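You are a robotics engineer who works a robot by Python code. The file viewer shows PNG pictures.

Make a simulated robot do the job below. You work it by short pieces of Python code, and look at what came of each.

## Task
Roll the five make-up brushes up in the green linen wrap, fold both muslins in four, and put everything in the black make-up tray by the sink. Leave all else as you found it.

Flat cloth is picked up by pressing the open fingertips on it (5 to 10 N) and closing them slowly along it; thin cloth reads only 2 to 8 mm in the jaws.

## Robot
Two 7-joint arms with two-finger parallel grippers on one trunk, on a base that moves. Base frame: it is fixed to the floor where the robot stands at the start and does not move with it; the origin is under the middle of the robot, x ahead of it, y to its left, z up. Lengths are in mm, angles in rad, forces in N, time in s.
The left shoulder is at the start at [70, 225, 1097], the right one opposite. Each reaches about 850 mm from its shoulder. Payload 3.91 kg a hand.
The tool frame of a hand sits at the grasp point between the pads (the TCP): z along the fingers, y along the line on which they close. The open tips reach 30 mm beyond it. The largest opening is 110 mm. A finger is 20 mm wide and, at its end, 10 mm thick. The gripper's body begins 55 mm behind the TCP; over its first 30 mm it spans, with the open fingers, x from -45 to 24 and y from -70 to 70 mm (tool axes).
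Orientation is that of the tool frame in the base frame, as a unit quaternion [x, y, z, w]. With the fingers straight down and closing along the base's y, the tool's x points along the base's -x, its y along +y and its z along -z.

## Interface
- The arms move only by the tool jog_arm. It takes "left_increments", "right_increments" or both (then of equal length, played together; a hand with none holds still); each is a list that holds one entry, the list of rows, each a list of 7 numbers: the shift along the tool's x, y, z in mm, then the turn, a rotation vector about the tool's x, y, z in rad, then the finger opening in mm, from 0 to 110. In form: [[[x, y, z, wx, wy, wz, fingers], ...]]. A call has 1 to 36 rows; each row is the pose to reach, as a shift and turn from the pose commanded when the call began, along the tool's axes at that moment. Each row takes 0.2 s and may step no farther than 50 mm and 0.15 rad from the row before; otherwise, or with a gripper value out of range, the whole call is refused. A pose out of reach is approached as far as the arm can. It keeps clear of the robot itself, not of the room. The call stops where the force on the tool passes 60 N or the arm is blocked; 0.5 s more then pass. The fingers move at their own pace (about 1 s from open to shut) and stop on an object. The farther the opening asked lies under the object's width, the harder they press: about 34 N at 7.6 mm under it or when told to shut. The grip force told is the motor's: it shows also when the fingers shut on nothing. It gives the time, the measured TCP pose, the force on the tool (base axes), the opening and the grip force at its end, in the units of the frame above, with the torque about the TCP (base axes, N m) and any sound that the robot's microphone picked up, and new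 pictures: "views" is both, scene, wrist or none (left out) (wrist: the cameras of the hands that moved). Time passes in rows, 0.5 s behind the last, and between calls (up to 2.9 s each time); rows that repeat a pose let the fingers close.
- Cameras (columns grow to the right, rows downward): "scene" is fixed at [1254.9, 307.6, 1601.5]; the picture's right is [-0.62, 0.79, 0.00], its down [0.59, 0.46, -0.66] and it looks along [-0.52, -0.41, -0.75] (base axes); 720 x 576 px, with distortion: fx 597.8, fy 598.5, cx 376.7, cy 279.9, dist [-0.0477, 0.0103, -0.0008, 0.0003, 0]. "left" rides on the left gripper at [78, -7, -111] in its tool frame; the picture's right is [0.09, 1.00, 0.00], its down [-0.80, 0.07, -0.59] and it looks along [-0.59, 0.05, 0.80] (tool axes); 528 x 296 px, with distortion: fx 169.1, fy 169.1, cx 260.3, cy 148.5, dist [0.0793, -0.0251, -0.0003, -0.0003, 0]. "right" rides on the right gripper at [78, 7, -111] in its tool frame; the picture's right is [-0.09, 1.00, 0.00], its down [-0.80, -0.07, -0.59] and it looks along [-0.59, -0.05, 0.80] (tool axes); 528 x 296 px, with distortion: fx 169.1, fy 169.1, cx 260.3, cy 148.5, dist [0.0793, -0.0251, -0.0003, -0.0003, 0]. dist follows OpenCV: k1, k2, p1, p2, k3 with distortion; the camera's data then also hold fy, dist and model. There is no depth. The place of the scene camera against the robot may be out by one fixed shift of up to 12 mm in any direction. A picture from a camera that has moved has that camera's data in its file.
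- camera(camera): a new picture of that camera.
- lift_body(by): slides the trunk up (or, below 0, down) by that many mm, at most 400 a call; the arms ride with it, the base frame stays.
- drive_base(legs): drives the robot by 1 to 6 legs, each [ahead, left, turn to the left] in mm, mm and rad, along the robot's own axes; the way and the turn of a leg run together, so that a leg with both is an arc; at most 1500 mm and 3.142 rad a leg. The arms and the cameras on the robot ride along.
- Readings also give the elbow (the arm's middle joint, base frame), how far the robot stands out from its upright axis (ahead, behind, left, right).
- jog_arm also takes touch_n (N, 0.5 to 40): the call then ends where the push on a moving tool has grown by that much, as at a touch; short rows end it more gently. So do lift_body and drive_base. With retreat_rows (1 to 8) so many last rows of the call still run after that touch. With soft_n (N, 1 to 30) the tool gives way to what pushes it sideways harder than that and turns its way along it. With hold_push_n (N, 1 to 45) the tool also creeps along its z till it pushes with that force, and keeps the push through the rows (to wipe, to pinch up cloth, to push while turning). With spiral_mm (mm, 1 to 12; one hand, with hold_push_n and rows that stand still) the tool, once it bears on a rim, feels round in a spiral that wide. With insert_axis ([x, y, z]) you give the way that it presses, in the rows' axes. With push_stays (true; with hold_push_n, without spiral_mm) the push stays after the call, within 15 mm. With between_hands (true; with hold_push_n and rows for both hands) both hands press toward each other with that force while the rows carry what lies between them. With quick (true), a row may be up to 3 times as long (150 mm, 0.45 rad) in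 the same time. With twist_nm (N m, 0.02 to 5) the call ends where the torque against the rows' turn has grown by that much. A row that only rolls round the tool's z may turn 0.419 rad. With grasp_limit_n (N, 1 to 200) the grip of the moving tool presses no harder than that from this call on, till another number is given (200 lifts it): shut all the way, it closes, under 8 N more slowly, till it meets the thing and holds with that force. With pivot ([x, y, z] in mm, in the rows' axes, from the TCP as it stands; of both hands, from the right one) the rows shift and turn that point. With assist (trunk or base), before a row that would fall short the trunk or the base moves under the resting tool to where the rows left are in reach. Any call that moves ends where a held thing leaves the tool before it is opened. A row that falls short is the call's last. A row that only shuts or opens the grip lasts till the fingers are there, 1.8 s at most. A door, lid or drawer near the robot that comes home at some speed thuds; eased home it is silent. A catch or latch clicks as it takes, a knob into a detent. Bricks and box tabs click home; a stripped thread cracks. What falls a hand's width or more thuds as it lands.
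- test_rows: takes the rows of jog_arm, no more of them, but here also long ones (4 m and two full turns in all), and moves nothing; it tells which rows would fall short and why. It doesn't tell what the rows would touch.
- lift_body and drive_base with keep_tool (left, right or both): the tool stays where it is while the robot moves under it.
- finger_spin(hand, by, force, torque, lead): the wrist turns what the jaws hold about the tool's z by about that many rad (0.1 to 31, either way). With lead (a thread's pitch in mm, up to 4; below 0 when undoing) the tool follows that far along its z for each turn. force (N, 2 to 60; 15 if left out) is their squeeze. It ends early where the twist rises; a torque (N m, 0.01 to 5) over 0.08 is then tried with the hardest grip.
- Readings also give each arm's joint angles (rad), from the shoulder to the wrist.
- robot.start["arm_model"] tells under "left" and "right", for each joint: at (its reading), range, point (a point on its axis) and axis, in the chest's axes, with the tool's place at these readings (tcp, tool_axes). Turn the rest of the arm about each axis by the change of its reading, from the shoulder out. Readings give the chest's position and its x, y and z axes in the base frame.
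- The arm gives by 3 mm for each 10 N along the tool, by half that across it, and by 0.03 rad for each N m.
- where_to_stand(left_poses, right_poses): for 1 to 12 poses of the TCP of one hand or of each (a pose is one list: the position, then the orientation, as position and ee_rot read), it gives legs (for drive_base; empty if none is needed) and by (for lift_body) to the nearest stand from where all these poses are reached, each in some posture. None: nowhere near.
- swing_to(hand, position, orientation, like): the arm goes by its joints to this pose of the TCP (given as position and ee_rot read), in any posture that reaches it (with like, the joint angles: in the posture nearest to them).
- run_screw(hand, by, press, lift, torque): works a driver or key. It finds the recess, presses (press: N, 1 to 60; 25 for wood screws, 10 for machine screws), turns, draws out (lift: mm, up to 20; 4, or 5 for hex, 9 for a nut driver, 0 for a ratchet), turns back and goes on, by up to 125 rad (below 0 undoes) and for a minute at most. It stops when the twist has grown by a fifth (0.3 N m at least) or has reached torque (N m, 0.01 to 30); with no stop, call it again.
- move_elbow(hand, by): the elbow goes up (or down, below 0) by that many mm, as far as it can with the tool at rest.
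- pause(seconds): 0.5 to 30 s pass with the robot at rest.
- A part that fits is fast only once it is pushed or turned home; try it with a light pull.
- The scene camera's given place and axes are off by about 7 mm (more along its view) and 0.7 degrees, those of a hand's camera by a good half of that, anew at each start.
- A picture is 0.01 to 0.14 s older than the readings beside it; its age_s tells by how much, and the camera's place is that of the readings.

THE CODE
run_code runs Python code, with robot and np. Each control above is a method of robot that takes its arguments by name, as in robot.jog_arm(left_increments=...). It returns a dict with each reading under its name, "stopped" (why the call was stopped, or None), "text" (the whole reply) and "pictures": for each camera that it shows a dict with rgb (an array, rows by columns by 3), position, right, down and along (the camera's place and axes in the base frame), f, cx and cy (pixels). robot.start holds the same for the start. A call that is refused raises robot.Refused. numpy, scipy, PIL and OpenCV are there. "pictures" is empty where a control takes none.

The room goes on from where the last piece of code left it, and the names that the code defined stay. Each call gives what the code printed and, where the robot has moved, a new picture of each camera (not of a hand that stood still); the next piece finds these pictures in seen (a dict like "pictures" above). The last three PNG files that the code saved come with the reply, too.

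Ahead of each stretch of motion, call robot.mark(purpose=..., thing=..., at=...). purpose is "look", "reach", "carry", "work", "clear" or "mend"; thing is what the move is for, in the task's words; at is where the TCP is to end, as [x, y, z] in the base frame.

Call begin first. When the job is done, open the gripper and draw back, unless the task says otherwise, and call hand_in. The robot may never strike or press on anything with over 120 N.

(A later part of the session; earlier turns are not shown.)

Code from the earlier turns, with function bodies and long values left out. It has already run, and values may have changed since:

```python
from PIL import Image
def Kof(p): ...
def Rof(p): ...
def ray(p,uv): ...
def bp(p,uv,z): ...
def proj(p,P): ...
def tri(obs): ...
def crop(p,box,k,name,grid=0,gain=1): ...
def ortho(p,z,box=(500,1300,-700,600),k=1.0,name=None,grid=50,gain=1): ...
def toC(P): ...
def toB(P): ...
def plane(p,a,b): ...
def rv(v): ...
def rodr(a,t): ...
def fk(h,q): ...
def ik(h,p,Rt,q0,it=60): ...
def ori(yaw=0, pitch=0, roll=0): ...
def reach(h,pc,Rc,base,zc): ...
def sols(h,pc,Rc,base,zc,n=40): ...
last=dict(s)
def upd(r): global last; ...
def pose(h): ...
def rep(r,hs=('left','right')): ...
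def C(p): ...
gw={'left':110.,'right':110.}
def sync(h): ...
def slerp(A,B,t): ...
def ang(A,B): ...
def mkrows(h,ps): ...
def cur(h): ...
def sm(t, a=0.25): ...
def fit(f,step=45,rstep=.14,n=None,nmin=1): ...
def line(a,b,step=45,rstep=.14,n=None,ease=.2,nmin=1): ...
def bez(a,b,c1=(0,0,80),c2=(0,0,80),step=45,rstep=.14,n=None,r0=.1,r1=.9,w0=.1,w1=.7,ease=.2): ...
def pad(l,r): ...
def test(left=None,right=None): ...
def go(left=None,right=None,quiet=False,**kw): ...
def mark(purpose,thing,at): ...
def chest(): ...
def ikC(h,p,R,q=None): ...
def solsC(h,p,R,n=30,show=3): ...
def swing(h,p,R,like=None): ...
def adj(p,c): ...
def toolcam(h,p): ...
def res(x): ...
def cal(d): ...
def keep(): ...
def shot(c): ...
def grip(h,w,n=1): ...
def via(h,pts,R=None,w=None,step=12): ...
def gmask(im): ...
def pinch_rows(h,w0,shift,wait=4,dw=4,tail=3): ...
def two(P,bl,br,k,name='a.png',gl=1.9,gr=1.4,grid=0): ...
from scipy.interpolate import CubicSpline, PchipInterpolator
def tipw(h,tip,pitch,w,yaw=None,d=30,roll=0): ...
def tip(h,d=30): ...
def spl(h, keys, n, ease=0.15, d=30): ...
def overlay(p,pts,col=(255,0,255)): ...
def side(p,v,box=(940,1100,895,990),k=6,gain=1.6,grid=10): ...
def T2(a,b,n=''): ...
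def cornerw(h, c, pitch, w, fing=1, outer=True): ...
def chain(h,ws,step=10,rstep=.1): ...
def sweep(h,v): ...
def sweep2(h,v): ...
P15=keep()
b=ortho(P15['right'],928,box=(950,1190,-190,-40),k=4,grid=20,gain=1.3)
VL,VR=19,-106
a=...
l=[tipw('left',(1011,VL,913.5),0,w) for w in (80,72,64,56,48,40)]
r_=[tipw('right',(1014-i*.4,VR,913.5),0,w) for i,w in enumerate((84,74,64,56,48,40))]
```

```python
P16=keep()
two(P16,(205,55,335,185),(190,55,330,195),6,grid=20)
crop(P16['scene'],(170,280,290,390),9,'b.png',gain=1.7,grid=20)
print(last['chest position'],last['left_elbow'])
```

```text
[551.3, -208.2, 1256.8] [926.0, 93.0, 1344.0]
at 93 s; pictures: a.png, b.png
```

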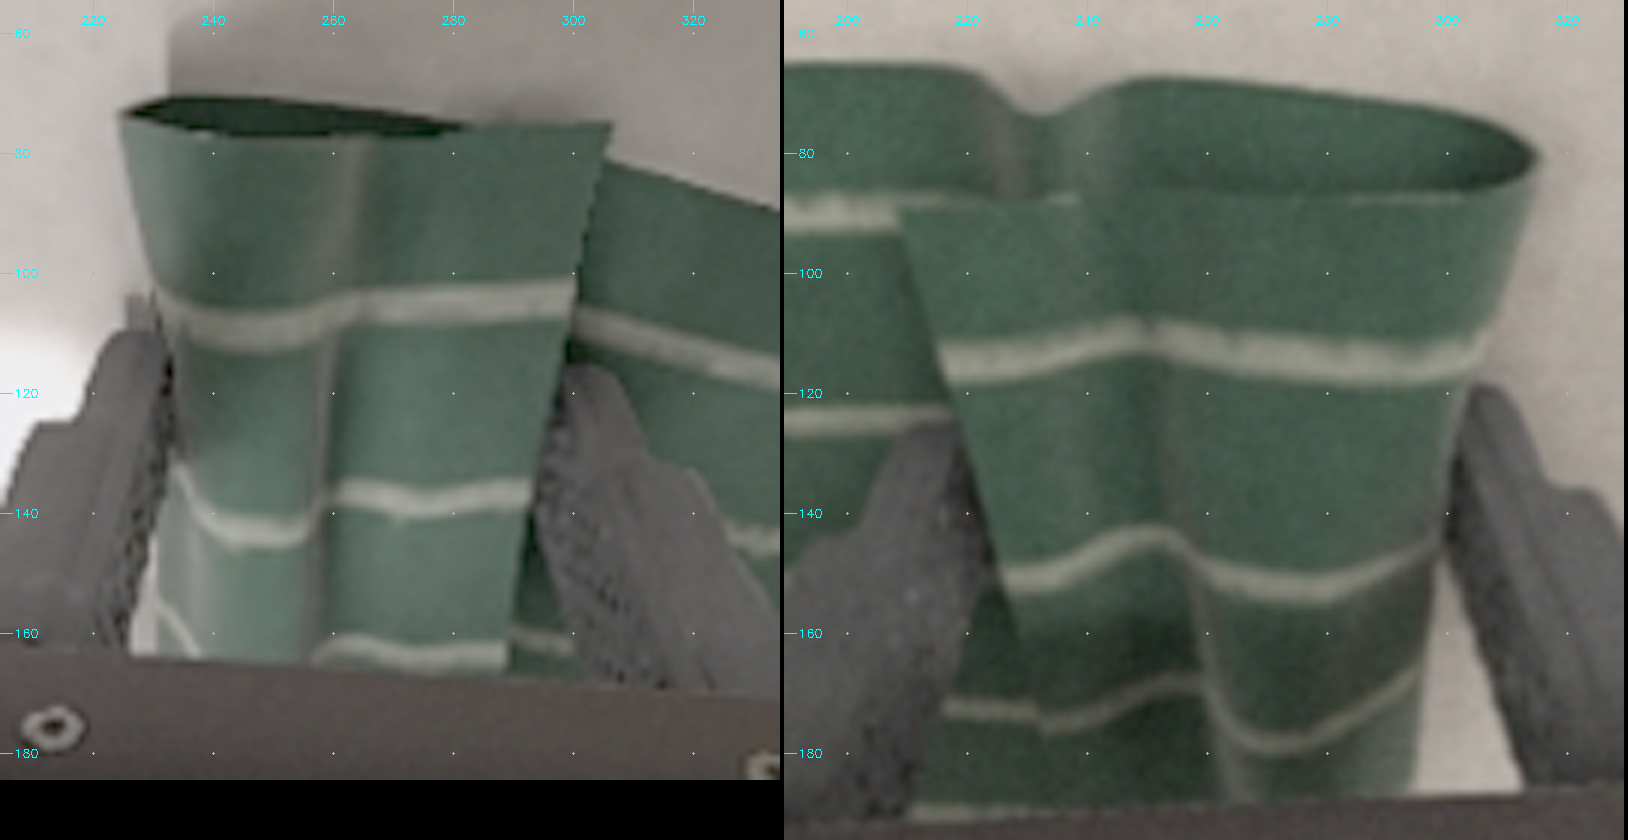

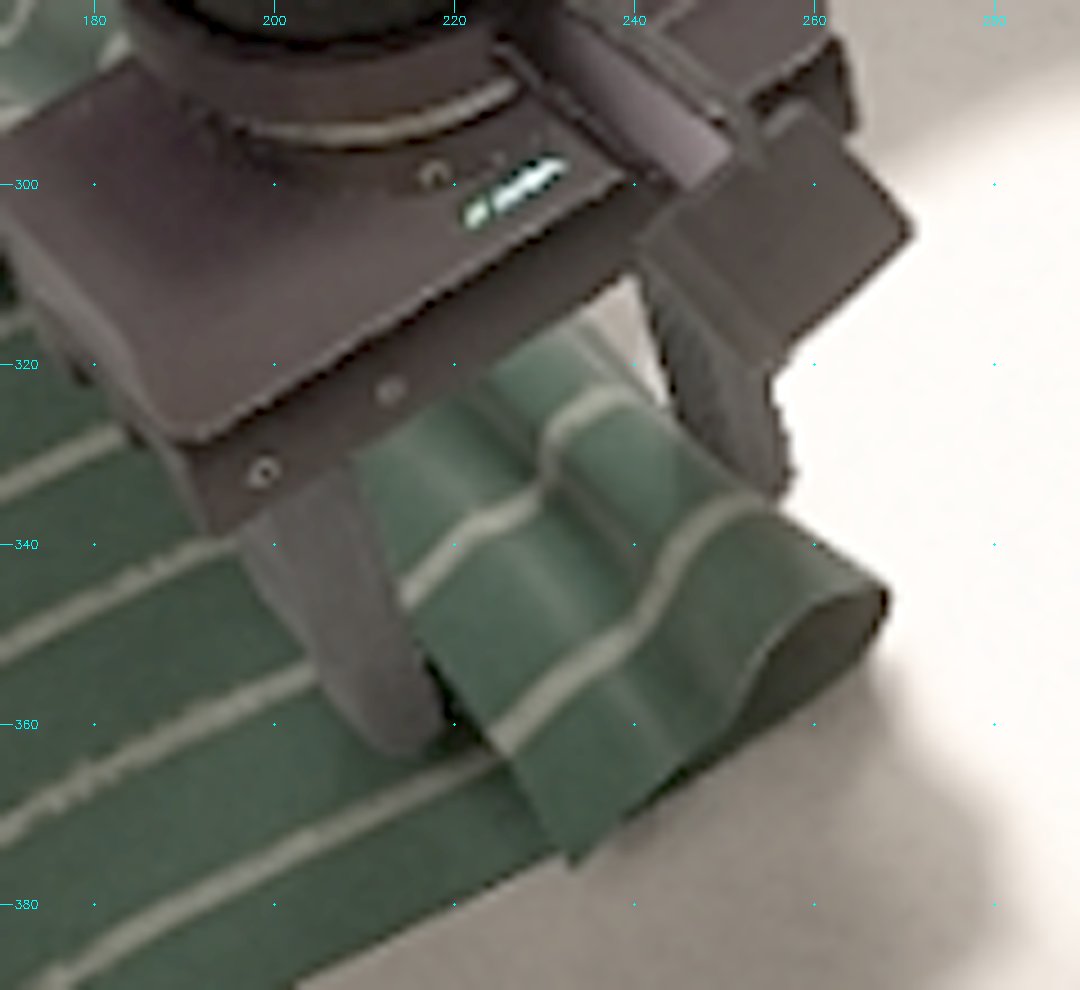

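```python
def rotw(a,piv,dpitch,shift=(0,0,0),w=None):
    M=rv([0,-np.radians(dpitch),0]);piv=np.array([piv[0],a[0][1],piv[1]],float)
    return (piv+M@(a[0]-piv)+np.array(shift,float),M@a[1],a[2] if w is None else w)
for h in('left','right'): sync(h)
def stroke(h,piv,dp,shift,n,w=None):
    a=cur(h); return [rotw(a,piv,dp*sm(i/n,.2),np.array(shift)*sm(i/n,.2),w) for i in range(1,n+1)]
l=stroke('left',(1052,912),-35,(-6,0,1),7,30);r_=stroke('right',(1054,912),-35,(-6,0,1.5),7,30)
t=test(l,r_)
mark('work','green linen wrap',l[-1][0])
r=go(l,r_)
```

```text
left hand would fall short: row 5 (row 5: the arm would meet the other arm; short by 3.0 mm and 0.07 rad; another posture of the arm reaches the last pose; with assist the robot looks for a place from which the rows are in reach)
OFF left [-7.5  0.1 -5.2] 0.2109472740056378
time: 98.2
left_position: [1011.0, -153.1, 955.5]
left_ee_rot: [0.749, 0.633, -0.126, -0.151]
left_contact_force: [-1.0, 0.7, -2.2]
left_torque: [-0.05, -0.02, 0.05]
left_grip_width: 55.6
left_finger_force: 6.4
left_joint angles: [1.902, 0.34, -2.246, 1.539, -1.206, 0.686, 1.096]
left_elbow: [940.0,
OFF right [-4.6  0.1 -3.2] 0.13988299163625967
time: 98.2
left_position: [1011.0, -153.1, 955.5]
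left_ee_rot: [0.749, 0.633, -0.126, -0.151]
left_contact_force: [-1.0, 0.7, -2.2]
left_torque: [-0.05, -0.02, 0.05]
left_grip_width: 55.6
left_finger_force: 6.4
left_joint angles: [1.902, 0.34, -2.246, 1.539, -1.206, 0.686, 1.096]
left_elbow: [940.0,
t 98.2 stopped None
  left [1022.3   20.   955.5] z [-0.39  0.   -0.92] x [-0.  1.  0.] F [-1.1  0.5 -2.2] w 55.6 gf 6.4 q [ 1.9   0.34 -2.25  1.54 -1.21  0.69  1.1 ]
  right [1026.4 -107.   958. ] z [-0.45 -0.   -0.89] x [-0. -1.  0.] F [-0.5  0.5  1. ] w 66.6 gf 3.2 q [ 1.97 -0.13 -2.43  1.32 -0.79  1.04  1.49]
at 98 s; pictures: scene, right, left
```

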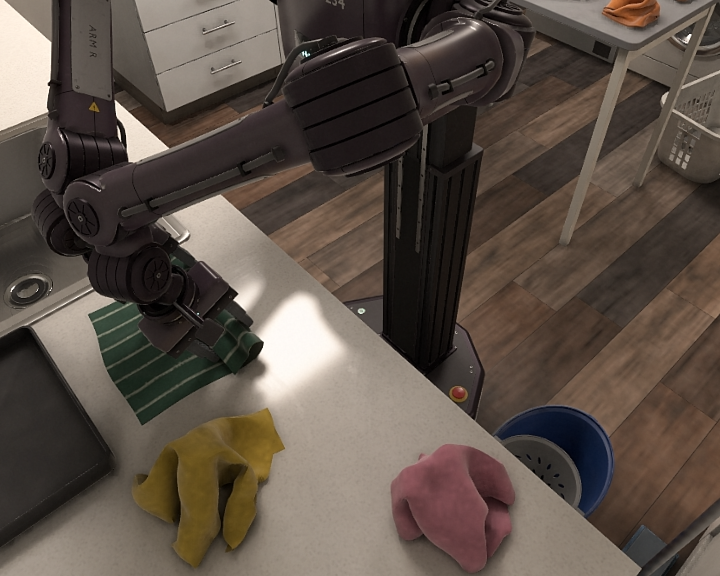

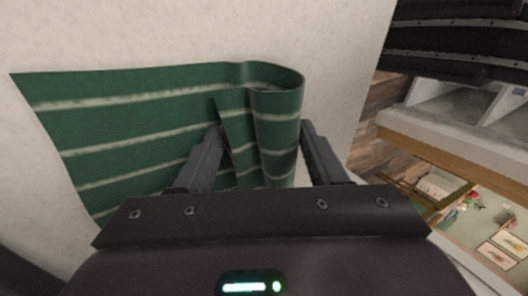

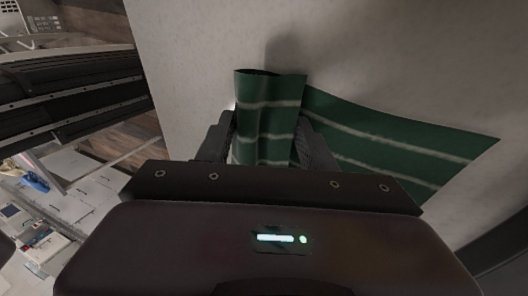

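```python
P17=keep()
def ok(left=None,right=None):
    kw={}
    if left and right: left,right=pad(left,right)
    t=''
    if left: kw['left_increments']=[mkrows('left',left)[:36]]
    if right: kw['right_increments']=[mkrows('right',right)[:36]]
    t=robot.test_rows(**kw)['text']
    if 'every row is in reach' in t: return True
    print('TEST:',t); return False
def lean(a,deg,d=30):
    # turn about the closing axis through the fingertip point; deg>0 moves the wrist to the camera's side (outward)
    p,R,w=a;t=p+d*R[:,2];R2=R@rv([0,-np.radians(deg),0]);return (t-d*R2[:,2],R2,w)
def tw(h,tp,pitch,w,ln=0): return lean(tipw(h,tp,pitch,w),ln)
print(tip('left'),tip('right'),tw('left',tip('left'),0,0,10)[1][:,2])
for ln in (0,5,8,12):
  for pit,u in ((-35,1005),(-50,990),(30,980),(45,990)):
    print(ln,pit,u,ok([tw('left',(u,20,938),pit,30,ln)],[tw('right',(u,-107,938),pit,30,ln)]))
two(P17,(205,55,335,185),(190,55,330,195),6,grid=20)
```

```text
[1010.76   20.01  927.82] [1013.03 -107.02  931.17] [ 0.   -0.17 -0.98]
0 -35 1005 True
TEST: left hand would fall short: row 1 (row 1: the arm would meet the other arm; short by 6.0 mm and 0.297 rad; no clear posture reaches the last pose from here; it does with the base 100.0 mm ahead and 0.0 to the left; it does with the tool turned by [-0.035, -0.262, 0.0] rad about the base axes; with assist the robot looks for a place from which the rows are in reach)
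right hand would fall short: row 1 (row 1: the arm would meet the other arm; short by 5.0 mm and 0.157 rad; the last pose is in reach with the trunk moved by -200.0 mm; with assist the robot looks for a place from which the rows are in reach)
0 -50 990 False
0 30 980 True
TEST: left hand would fall short: row 1 (row 1: the arm would meet the other arm; short by 4.0 mm and 0.105 rad; another posture of the arm reaches the last pose; with assist the robot looks for a place from which the rows are in reach)
0 45 990 False
5 -35 1005 True
TEST: left hand would fall short: row 1 (row 1: joint 3, 5 at its end (1 is at the shoulder); short by 2.0 mm and 0.087 rad; no clear posture reaches the last pose from here; it does with the base 100.0 mm ahead and 0.0 to the left; it does with the tool turned by [-0.017, -0.262, 0.017] rad about the base axes; with assist the robot looks for a place from which the rows are in reach)
right hand would fall short: row 1 (row 1: the arm would meet the other arm; short by 3.0 mm and 0.087 rad; the last pose is in reach with the trunk moved by -50.0 mm; with assist the robot looks for a place from which the rows are in reach)
5 -50 990 False
5 30 980 True
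5 45 990 True
8 -35 1005 True
TEST: left hand would fall short: row 1 (row 1: joint 3 at its end (1 is at the shoulder); short by 2.0 mm and 0.07 rad; the last pose is in reach with the trunk moved by -300.0 mm; with assist the robot looks for a place from which the rows are in reach)
8 -50 990 False
8 30 980 True
8 45 990 True
12 -35 1005 True
12 -50 990 True
12 30 980 True
12 45 990 True
at 101 s; pictures: scene, a.png
```

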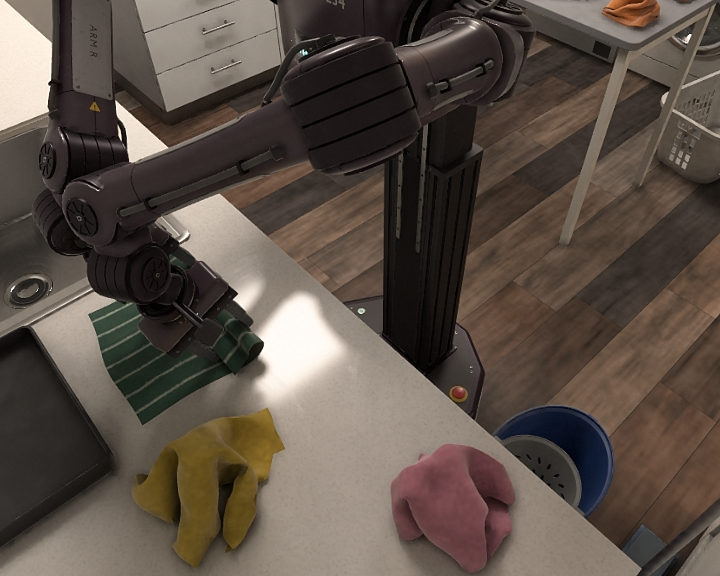

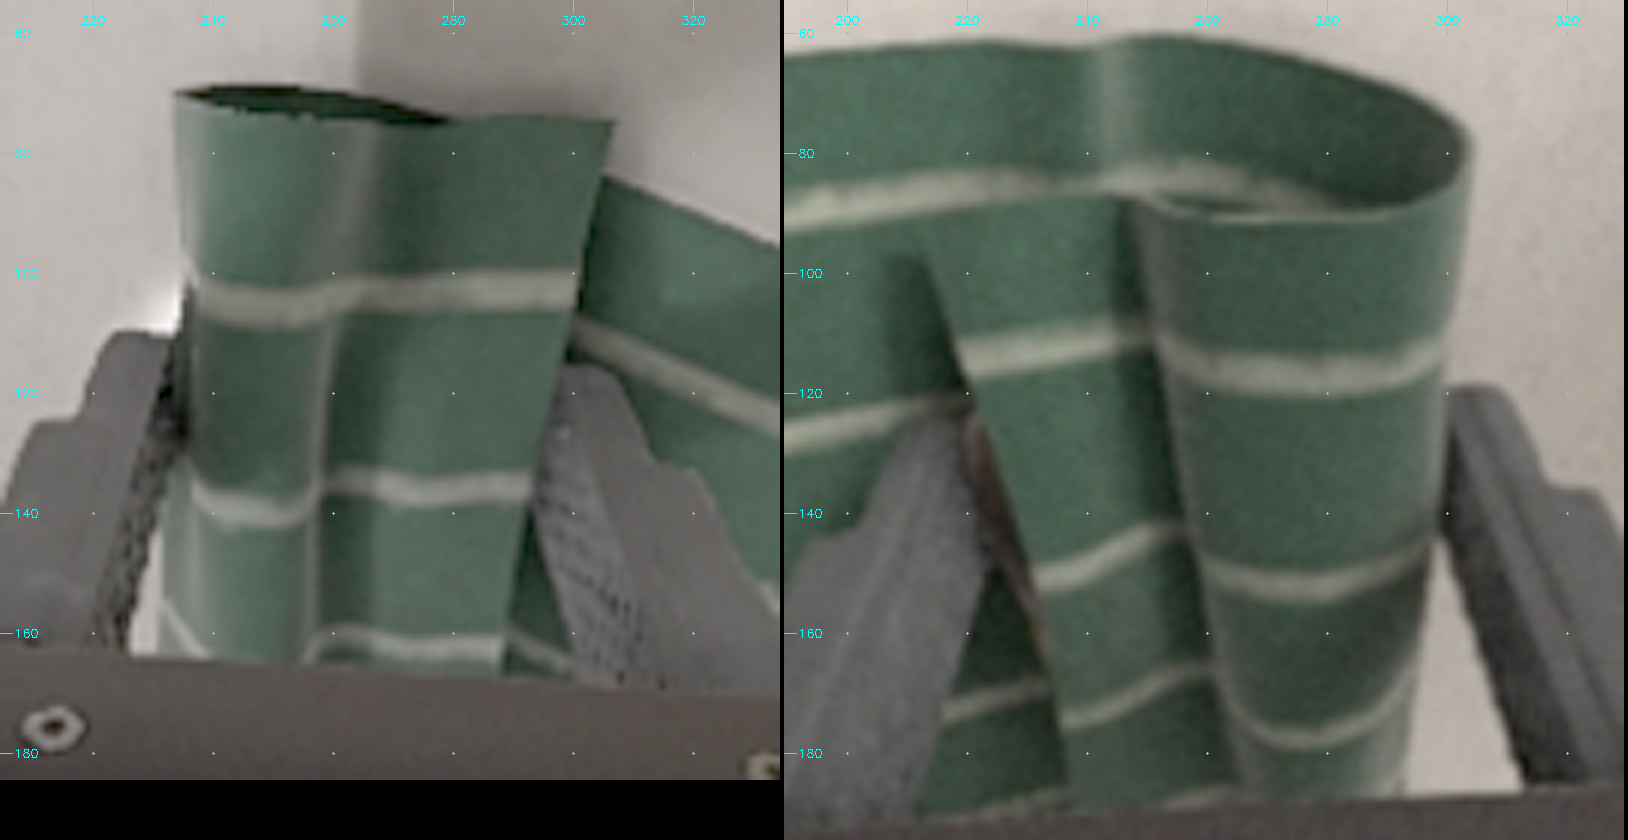

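```python
def seg(h,b,n): return line(cur(h),b,n=n)
l=seg('left',tw('left',(1007,20,934),-35,30,6),5);r_=seg('right',tw('right',(1007,-107,937),-35,30,6),5)
if ok(l,r_):
    mark('work','green linen wrap',l[-1][0])
    r=go(l,r_,grasp_limit_n=1)
```

```text
t 106.0 stopped stopped in row 5 (left hand): the held thing left the tool; the commanded pose is now the measured one
  left [1025.3   23.4  959. ] z [-0.57 -0.11 -0.81] x [-0.06  0.99 -0.09] F [-0.3  0.9 -1.6] w 48.1 gf 0.0 q [ 1.84  0.26 -2.33  1.31 -1.28  1.    0.9 ]
  right [1024.1 -109.7  961.3] z [-0.57  0.1  -0.82] x [-0.06 -0.99 -0.08] F [ 0.5 -0.9  1.9] w 55.5 gf 0.2 q [ 1.89 -0.06 -2.4   1.24 -0.83  1.17  1.42]
at 106 s; pictures: scene, right, left
```

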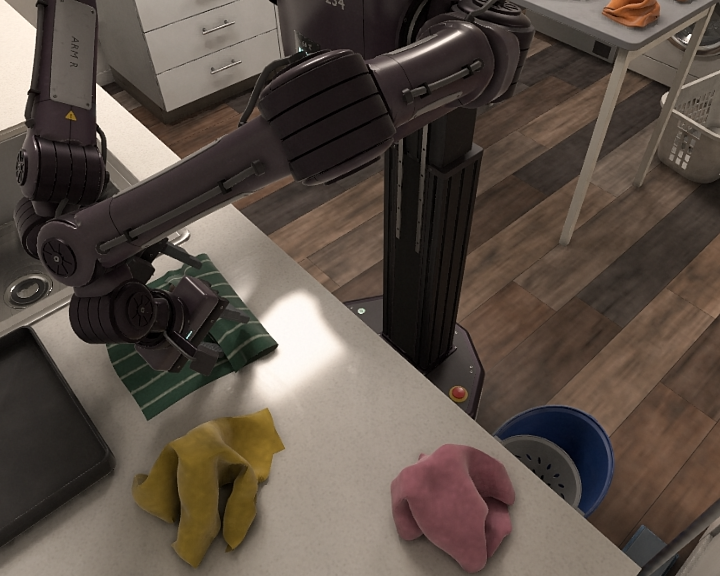

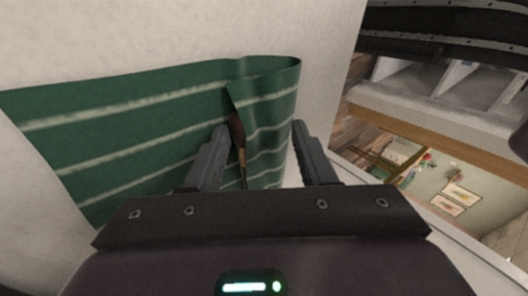

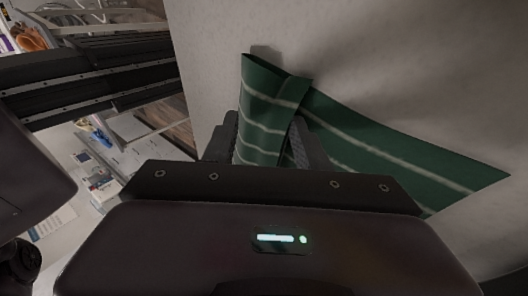

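```python
P18=keep()
two(P18,(205,45,335,185),(190,50,330,195),6,grid=20)
crop(P18['scene'],(160,240,300,400),7,'b.png',gain=1.7,grid=20)
a=ortho(P18['left'],924,box=(930,1190,-60,90),k=4,grid=20,gain=1.8)
b=ortho(P18['right'],924,box=(930,1190,-190,-40),k=4,grid=20,gain=1.3)
Image.fromarray(np.hstack([a,b])).save('c.png')
```

```text
at 106 s; pictures: a.png, b.png, c.png
```

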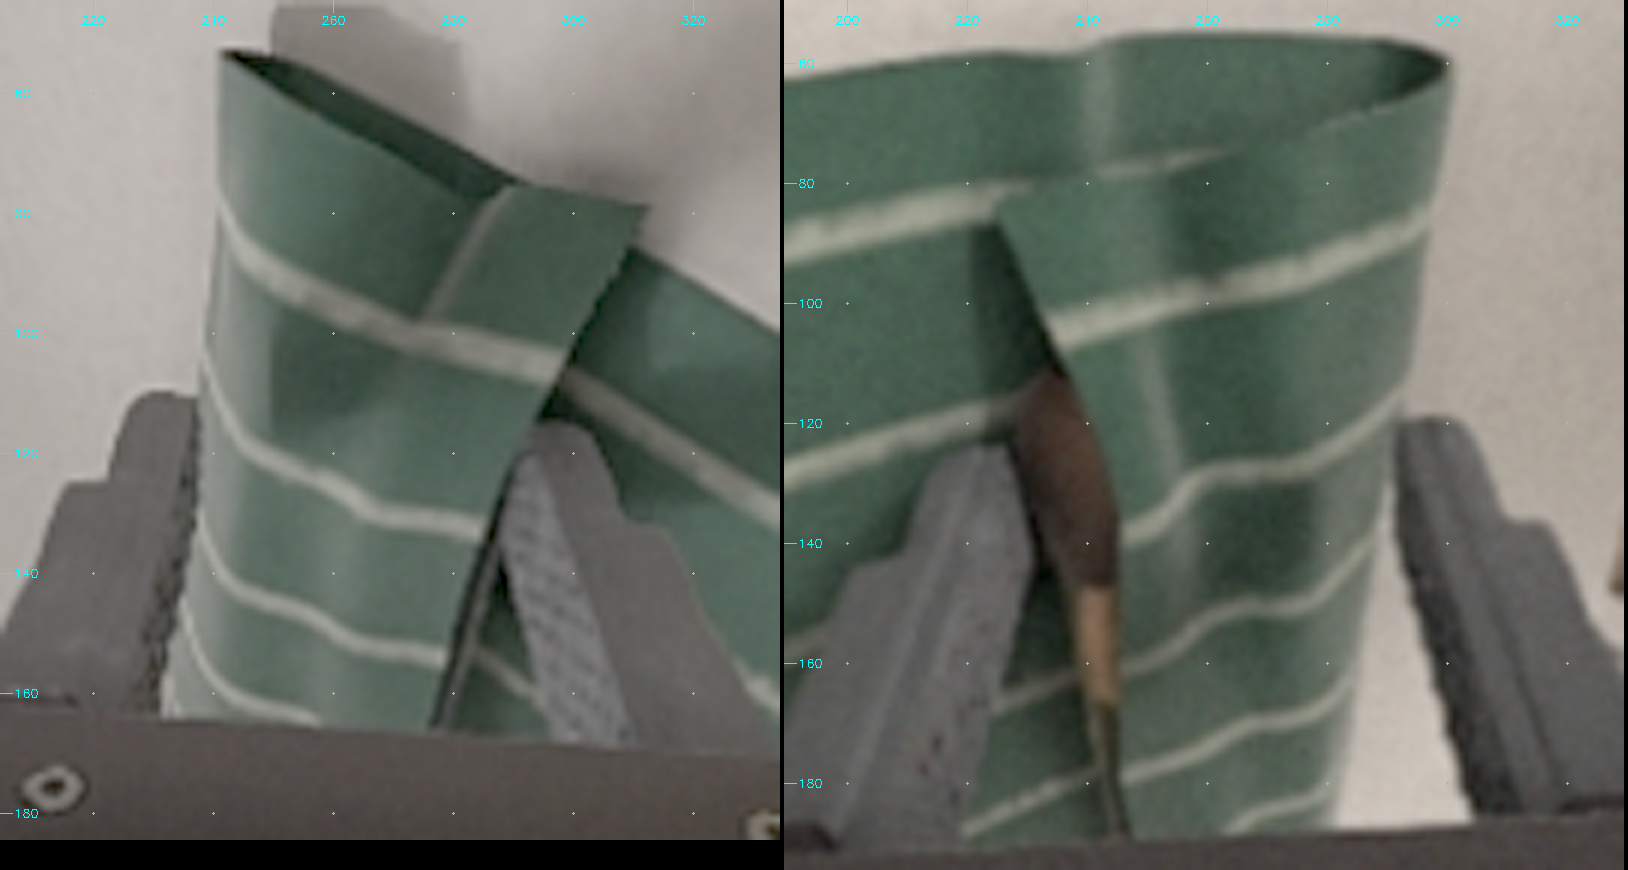

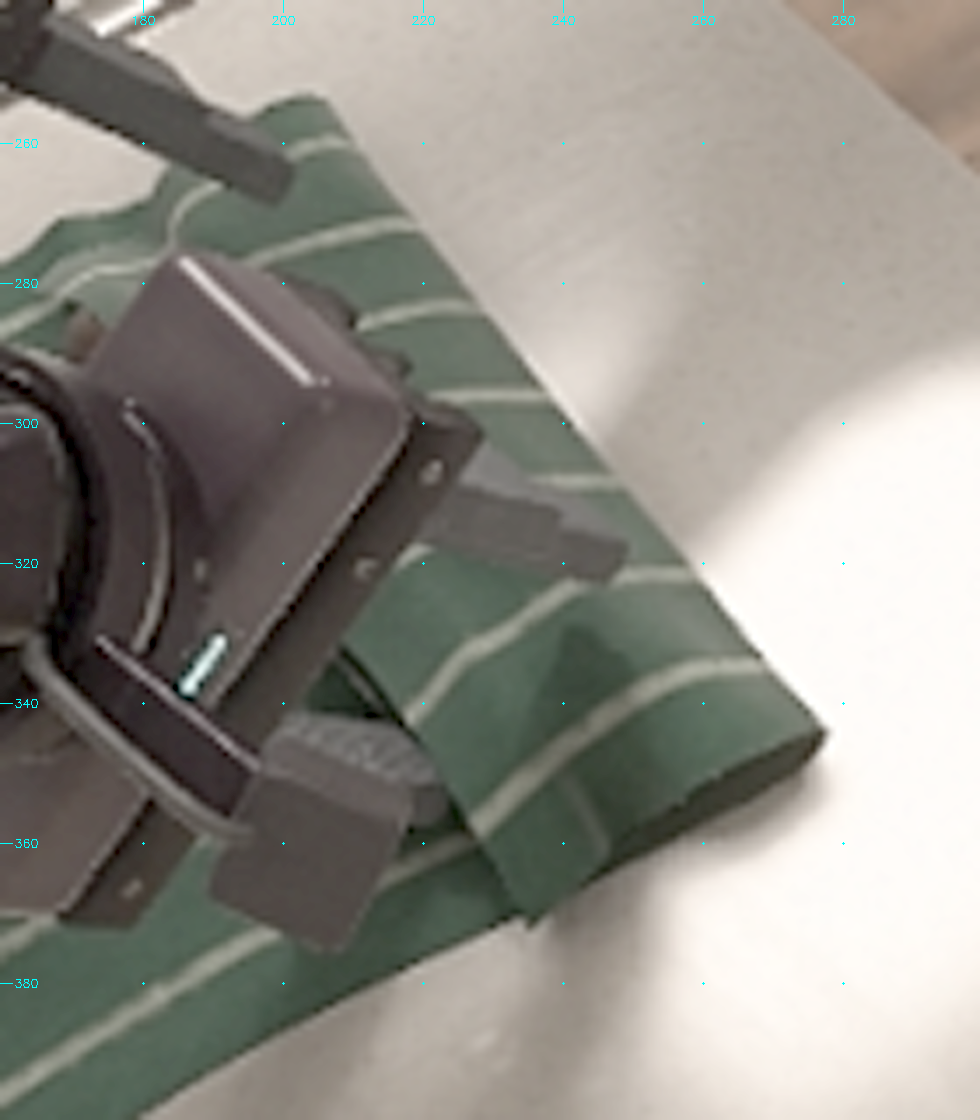

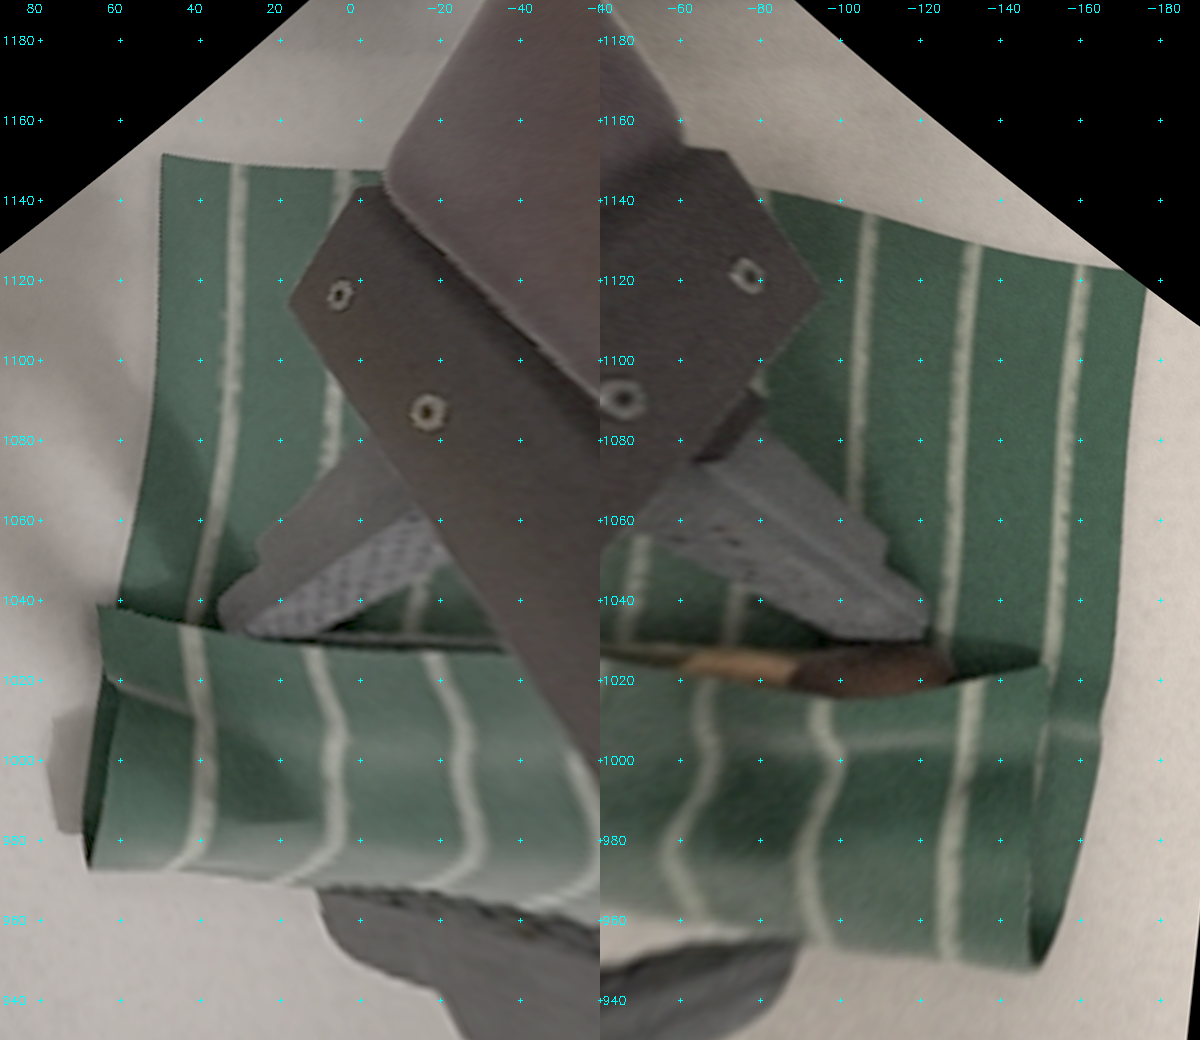

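```python
Lc,Sc,Rc=P18['left'],P18['scene'],P18['right']
def curve_tri(pa,ca,pb,cb):
    # triangulate two image curves of one 3D curve by epipolar matching
    def dens(c,n=200):
        c=np.array(c,float);t=np.r_[0,np.cumsum(np.linalg.norm(np.diff(c,axis=0),axis=1))]
        return PchipInterpolator(t,c)(np.linspace(0,t[-1],n))
    A=dens(ca,12);B=dens(cb);da=ray(pa,A);db=ray(pb,B);base=pb['position']-pa['position'];out=[]
    for a,d in zip(A,da):
        n=np.cross(base,d);e=db@n/np.linalg.norm(n);i=np.argmin(abs(e))
        if abs(e[i])<.001: out.append(tri([(pa,a),(pb,B[i])])[0])
    return np.array(out)
def px(X,Y,x0,y0,k,off=0): return (x0+(X-off)/k-.5,y0+Y/k-.5)
s1l=[px(*p,205,45,6) for p in[(222,215),(240,258),(300,295),(360,322),(420,338),(490,355),(558,372)]]
s1s=[px(*p,160,240,7) for p in[(760,665),(700,667),(650,685),(590,720),(540,765),(480,825)]]
s2l=[px(*p,205,45,6) for p in[(205,370),(222,415),(255,453),(330,483),(375,515),(430,521),(482,532)]]
s2s=[px(*p,160,240,7) for p in[(697,574),(640,573),(570,590),(520,625),(470,653),(440,685),(413,718)]]
print(curve_tri(Lc,s1l,Sc,s1s).round(1));print(curve_tri(Lc,s2l,Sc,s2s).round(1))
# right end: stripes seen by right hand and scene
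r1=[px(*p,190,50,6,784) for p in[(1428,212),(1380,240),(1300,272),(1220,285),(1140,305),(1050,335)]]
r1s=[px(*p,160,240,7) for p in[(345,143),(310,143),(250,170),(195,198),(175,222),(165,245),(100,255),(50,290)]]
r2=[px(*p,190,50,6,784) for p in[(1407,392),(1360,440),(1300,468),(1210,473),(1170,510),(1120,535)]]
r2s=[px(*p,160,240,7) for p in[(413,225),(370,225),(310,238),(260,258)]]
print(curve_tri(Rc,r1,Sc,r1s).round(1));print(curve_tri(Rc,r2,Sc,r2s).round(1))
print('back',bp(Sc,[px(*p,160,240,7) for p in[(826,735),(697,574),(610,478),(545,398),(470,305),(413,222),(325,105)]],921).round())
print('far',bp(Lc,[(511,174.5)],909).round(),bp(Sc,[(148,419.5)],909).round(),bp(Rc,[(0,91),(20,135),(50,188),(73,222)],909).round())
```

```text
[[1005.1   65.   962.1]
 [ 977.3   30.7  910.6]
 [ 991.1   36.   920.9]
 [ 999.3   37.6  923.9]
 [1006.4   39.1  925.4]
 [1011.3   38.8  923.5]
 [1016.6   39.1  922.5]
 [1021.4   38.9  920.6]
 [1025.5   37.9  917.4]
 [1029.2   36.   912.8]]
[[ 971.2   18.7  925.8]
 [ 978.8   18.7  932.2]
 [ 988.6   21.3  940.1]
 [1047.9   77.4 1010.3]
 [1012.9   35.4  959.8]
 [1009.9   26.6  948.2]
 [1010.4   20.9  941.2]
 [1007.    -7.4  903.8]
 [ 995.6  -37.8  863.1]
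 [ 978.1  -86.1  799. ]]
[[ 951.5 -128.7  924.6]
 [ 962.3 -130.7  929.4]
 [ 969.4 -130.6  929.9]
 [ 976.1 -130.8  930.2]
 [ 982.9 -131.5  930.4]
 [ 988.4 -132.1  929.1]
 [ 992.7 -131.9  926.3]
 [ 996.8 -131.   922.9]
 [1004.2 -133.   925.1]
 [1010.7 -134.6  927. ]
 [1016.  -134.8  926.9]
 [1020.9 -134.5  925.9]]
[[ 954.3  -96.9  925.1]
 [ 963.7  -98.6  930.4]
 [ 971.6  -99.6  933.5]
 [ 978.5 -100.3  935.1]
 [ 985.  -101.2  935.6]]
back [[ 969.   70.  921.]
 [ 964.   21.  921.]
 [ 963.  -12.  921.]
 [ 960.  -40.  921.]
 [ 957.  -72.  921.]
 [ 953. -101.  921.]
 [ 947. -145.  921.]]
far [[1161.   42.  909.]] [[1158.   43.  909.]] [[1124. -174.  909.]
 [1132. -153.  909.]
 [1145. -117.  909.]
 [1155.  -84.  909.]]
at 106 s; pictures: none, as the robot has not moved
```

```python
print(tri([(Lc,(312.6,79)),(Sc,(235,372))]),tri([(Lc,(289.5,75)),(Sc,(246.5,361))]),bp(Rc,[(224.5,83)],925))
def path(h,ws,n,ease=.15):
    # smooth path through poses ws (fingertip spline, slerp between)
    P=[cur(h)]+list(ws);T=np.array([a[0]+30*a[1][:,2] for a in P])
    ds=np.array([np.linalg.norm(T[i+1]-T[i])+60*ang(P[i][1],P[i+1][1])+.15*abs(P[i][2]-P[i+1][2])+1e-3 for i in range(len(P)-1)])
    t=np.r_[0,np.cumsum(ds)];t/=t[-1]
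    f=PchipInterpolator(t,np.c_[T,[a[2] for a in P]])
    out=[]
    for i in range(1,n+1):
        s_=min(sm(i/n,ease),1);j=min(np.searchsorted(t,s_,side='right')-1,len(P)-2)
        R=slerp(P[j][1],P[j+1][1],(s_-t[j])/(t[j+1]-t[j]));k=f(s_)
        out.append((k[:3]-30*R[:,2],R,float(np.clip(k[3],0,110))))
    return out
def valid(h,ps,step=49,rstep=.148):
    a=cur(h)
    for b in ps:
        if np.linalg.norm(np.array(b[0])-a[0])>step or ang(a[1],b[1])>rstep: return False
        a=b
    return True
def paths(wl=None,wr=None,n=3,step=45,ease=.15):
    while True:
        l=path('left',wl,n,ease) if wl else None;r_=path('right',wr,n,ease) if wr else None
        if (not l or valid('left',l,step)) and (not r_ or valid('right',r_,step)): return l,r_
        n+=1
gw['left']=48;gw['right']=55
l,r_=paths([tw('left',tip('left')+[6,2,14],-30,48,5),tw('left',(1022,45,957),-12,38,2),tw('left',(1030,58,945),0,30)],
           [tw('right',tip('right')+[6,-2,14],-30,55,5),tw('right',(1015,-135,960),-12,40,2),tw('right',(1017,-151,945),0,30)],step=22)
if ok(l,r_):
    mark('mend','green linen wrap',l[-1][0])
    r=go(l,r_,grasp_limit_n=20)
```

```text
(array([1035.34,   61.78,  912.48]), [array([ 0.1, -0. ]), array([ 0. , -0.1])]) (array([1014.77,   59.03,  913.17]), [array([-1. ,  0.4]), array([-0.2,  0.6])]) [[1023.87 -152.66  925.  ]]
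t 109.4 stopped None
  left [1029.8   57.8  975.4] z [-0.  0. -1.] x [-0.  1.  0.] F [-0.4  0.   0.5] w 29.9 gf 0.1 q [ 2.04  0.62 -2.22  1.91 -1.11  0.24  1.22]
  right [1016.9 -151.2  975.5] z [ 0.  0. -1.] x [-0. -1. -0.] F [-0.5  0.1  1.4] w 29.6 gf 0.1 q [ 2.13  0.16 -2.28  1.84 -0.85  0.38  1.61]
at 109 s; pictures: scene, right, left
```

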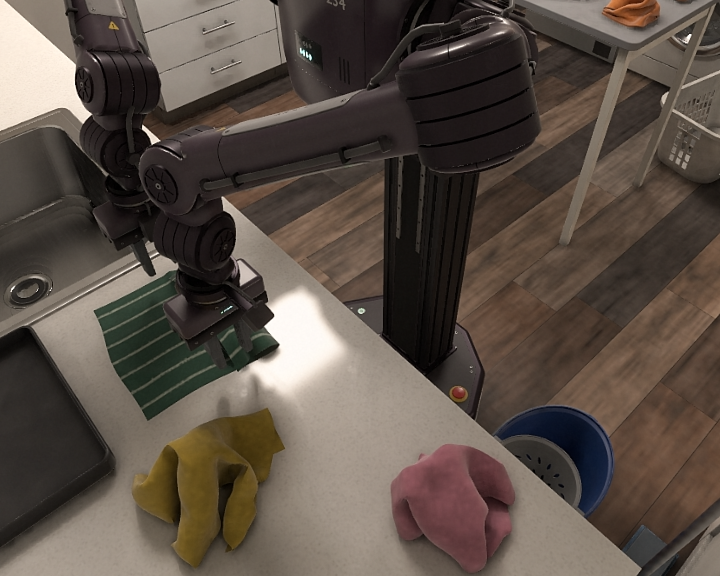

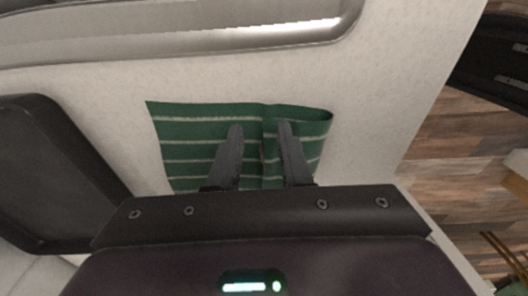

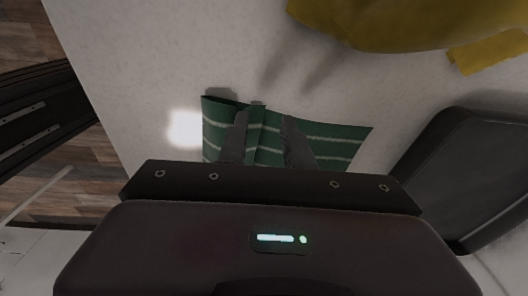

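```python
P19=keep()
two(P19,(190,85,310,165),(225,90,345,170),7,grid=10)
crop(P19['scene'],(200,320,290,385),10,'b.png',gain=1.9,grid=10)
```

```text
at 109 s; pictures: a.png, b.png
```

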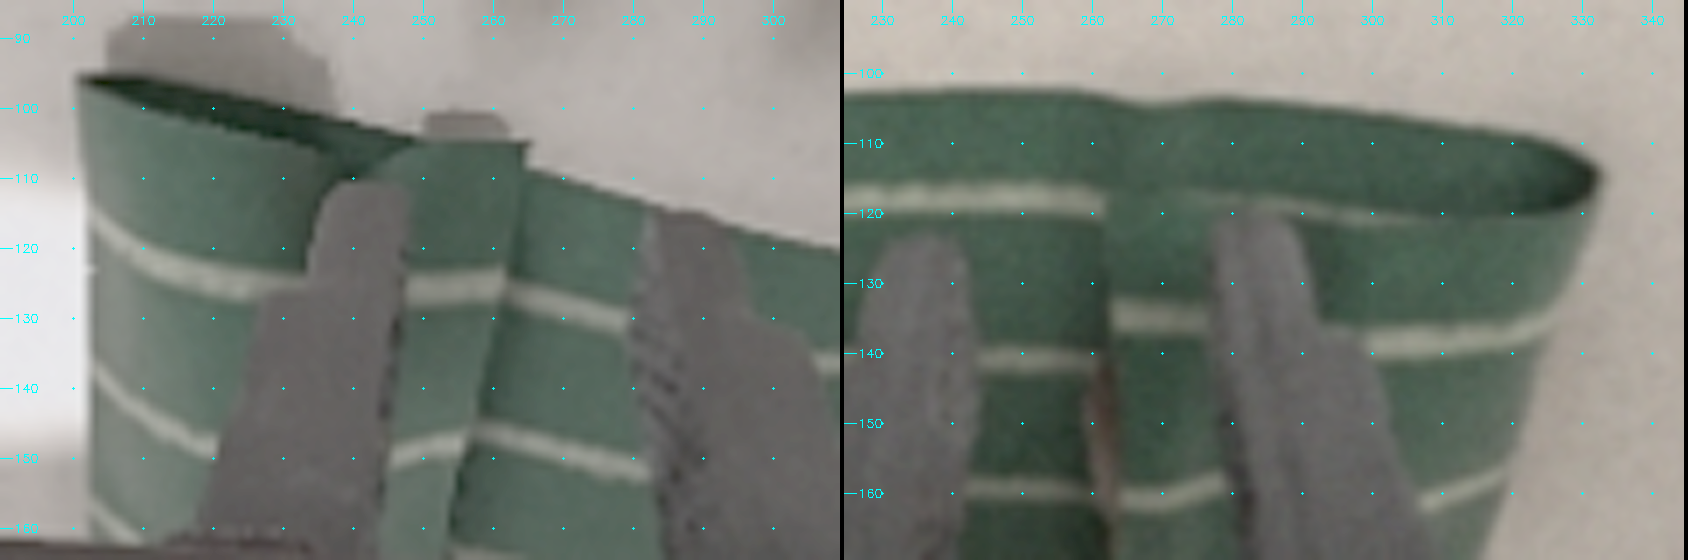

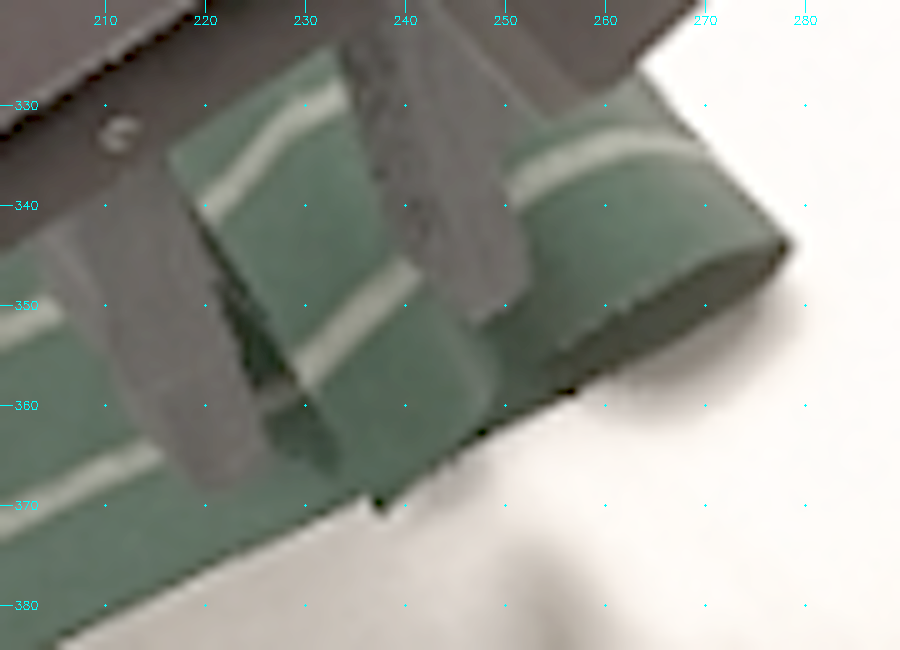

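```python
L2,S2,R2=P19['left'],P19['scene'],P19['right']
print('Lcorner',tri([(L2,(265.3,104.8)),(S2,(237.5,371))]))
print('L stripe1 end',tri([(L2,(261.5,125)),(S2,(229.5,357))]))
print('L stripe2 end',tri([(L2,(256.5,147)),(S2,(220.3,340.8))]))
print('Rcorner',tri([(R2,(261.5,116.5)),(Rc,(224.5,83))]),bp(R2,[(261.5,116.5)],920),bp(R2,[(261.5,116.5)],926))
print('R stripe1 end',tri([(R2,(263,134.5)),(Rc,(234,105))]))
print('R head tip',bp(R2,[(261.5,141)],920))
```

```text
Lcorner (array([1032.45,   62.73,  913.02]), [array([-0.2, -0.4]), array([-0.4, -0.1])])
L stripe1 end (array([1030.16,   44.33,  924.29]), [array([-0.1, -0.3]), array([-0.3, -0.2])])
L stripe2 end (array([1026.75,   21.16,  934.2 ]), [array([0. , 0.2]), array([0.1, 0.1])])
Rcorner (array([1014.91, -144.3 ,  901.63]), [array([0.2, 0.7]), array([-0.5, -0.9])]) [[1014.35 -154.08  920.  ]] [[1014.13 -156.99  926.  ]]
R stripe1 end (array([1014.81, -127.24,  911.82]), [array([0.1, 0.3]), array([-0.2, -0.3])])
R head tip [[1016.87 -124.31  920.  ]]
at 109 s; pictures: none, as the robot has not moved
```

```python
for h in('left','right'): sync(h)
mark('mend','green linen wrap',(1014,56,944.5))
l=line(cur('left'),tw('left',(1027,56,914.5),0,30),step=10);r_=line(cur('right'),tw('right',(1009,-148,915),0,30),n=len(l))
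for w in (25,20,15,10,5,0,0):
    l.append(tw('left',(1012+max(w,3)/2,56,914.5),0,w));r_.append(tw('right',(994+max(w,3)/2,-148,915),0,w))
r=go(l,r_)
```

```text
t 111.8 stopped None
  left [1013.3   56.4  944.2] z [ 0. -0. -1.] x [-0.  1. -0.] F [ 1.1 -0.2 -0.2] w 2.1 gf 22.2 q [ 1.94  0.65 -2.19  1.94 -1.11  0.13  1.23]
  right [ 995.7 -147.6  944.8] z [-0. -0. -1.] x [ 0.01 -1.    0.  ] F [1.6 0.2 1.3] w 1.4 gf 34.0 q [ 2.02  0.18 -2.24  1.86 -0.9   0.27  1.62]
at 112 s; pictures: scene, right, left
```

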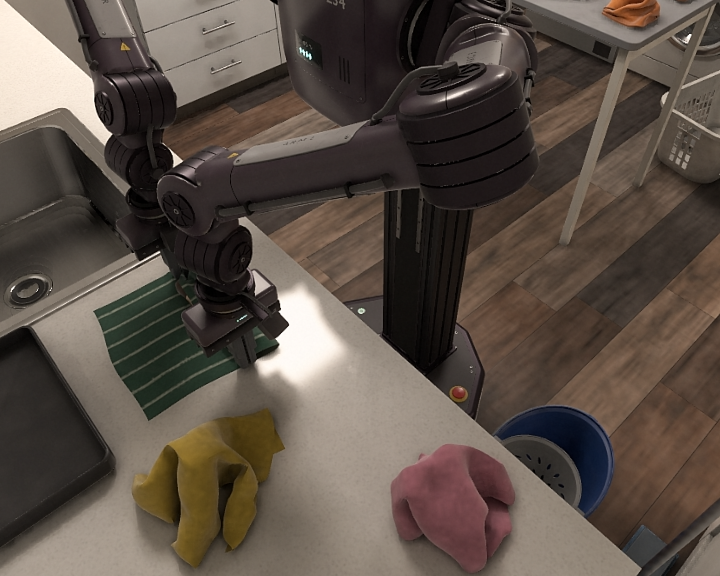

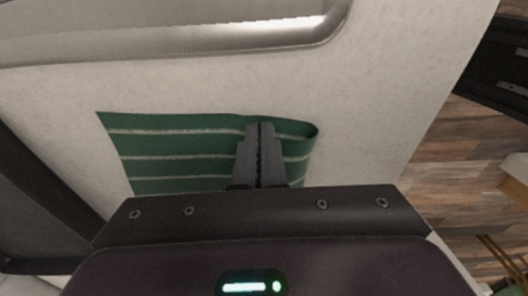

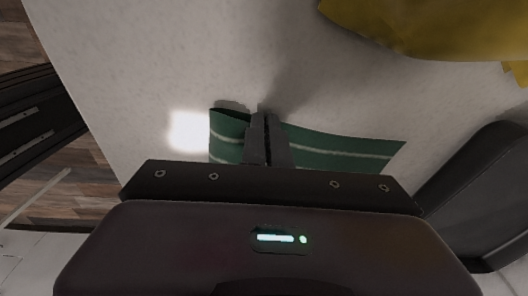

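```python
l,r_=paths([tw('left',(1010,57,935),0,0),tw('left',(992,58,966),0,0)],[tw('right',(993,-149,935),0,0),tw('right',(976,-150,966),0,0)],step=14)
mark('mend','green linen wrap',l[-1][0])
r=go(l,r_)
```

```text
t 113.2 stopped None
  left [991.3  58.2 995.7] z [ 0. -0. -1.] x [-0.  1. -0.] F [ 0.1 -0.1 -1.4] w 2.1 gf 22.2 q [ 2.05  0.73 -2.12  2.07 -1.21  0.21  1.28]
  right [ 975.8 -150.2  996. ] z [-0.01 -0.   -1.  ] x [ 0.01 -1.    0.  ] F [0.9 1.  1.1] w 1.6 gf 21.4 q [ 2.15  0.24 -2.17  1.98 -0.95  0.35  1.67]
at 113 s; pictures: scene, right, left
```

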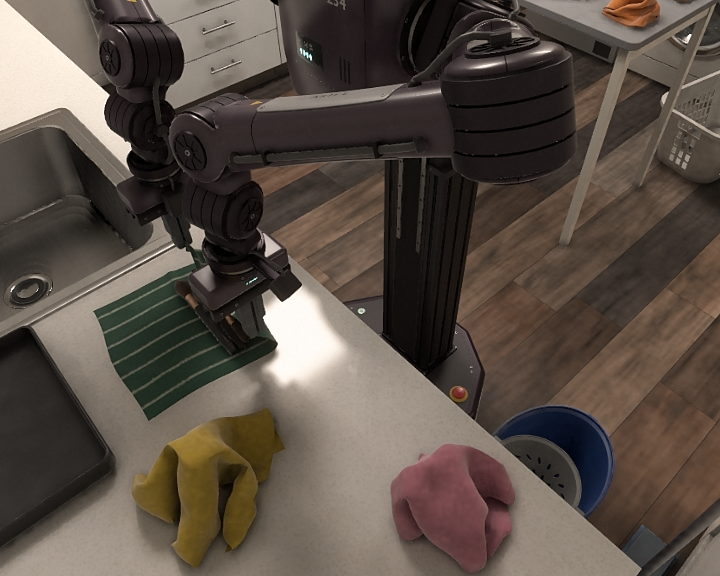

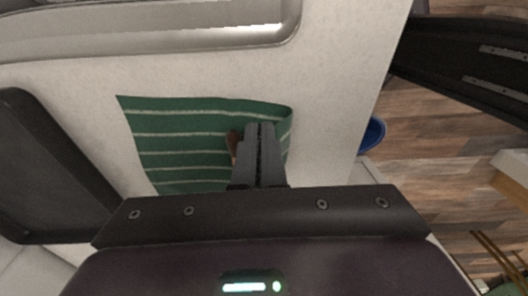

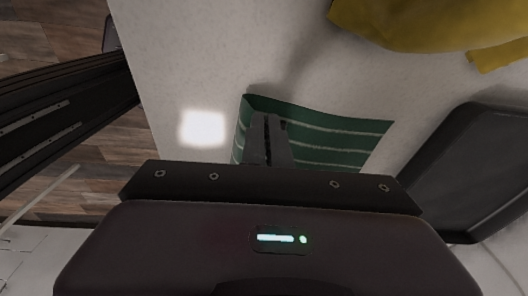

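```python
l,r_=paths([tw('left',(950,60,972),8,0,8),tw('left',(910,62,950),16,0,16),tw('left',(888,62,921),22,0,22)],[tw('right',(942,-149,970),5,0,0),tw('right',(906,-147,948),12,0,0),tw('right',(886,-146,918),18,0,0)],step=18)
if ok(l,r_):
    mark('mend','green linen wrap',l[-1][0])
    r=go(l,r_)
```

```text
TEST: left hand would fall short: row 7, 8, 9, 10 (row 7: joint 4 at its end (1 is at the shoulder); short by 15.0 mm and 0.052 rad; the last pose is in reach with the trunk moved by 50.0 mm; with assist the robot looks for a place from which the rows are in reach)
at 113 s; pictures: scene
```

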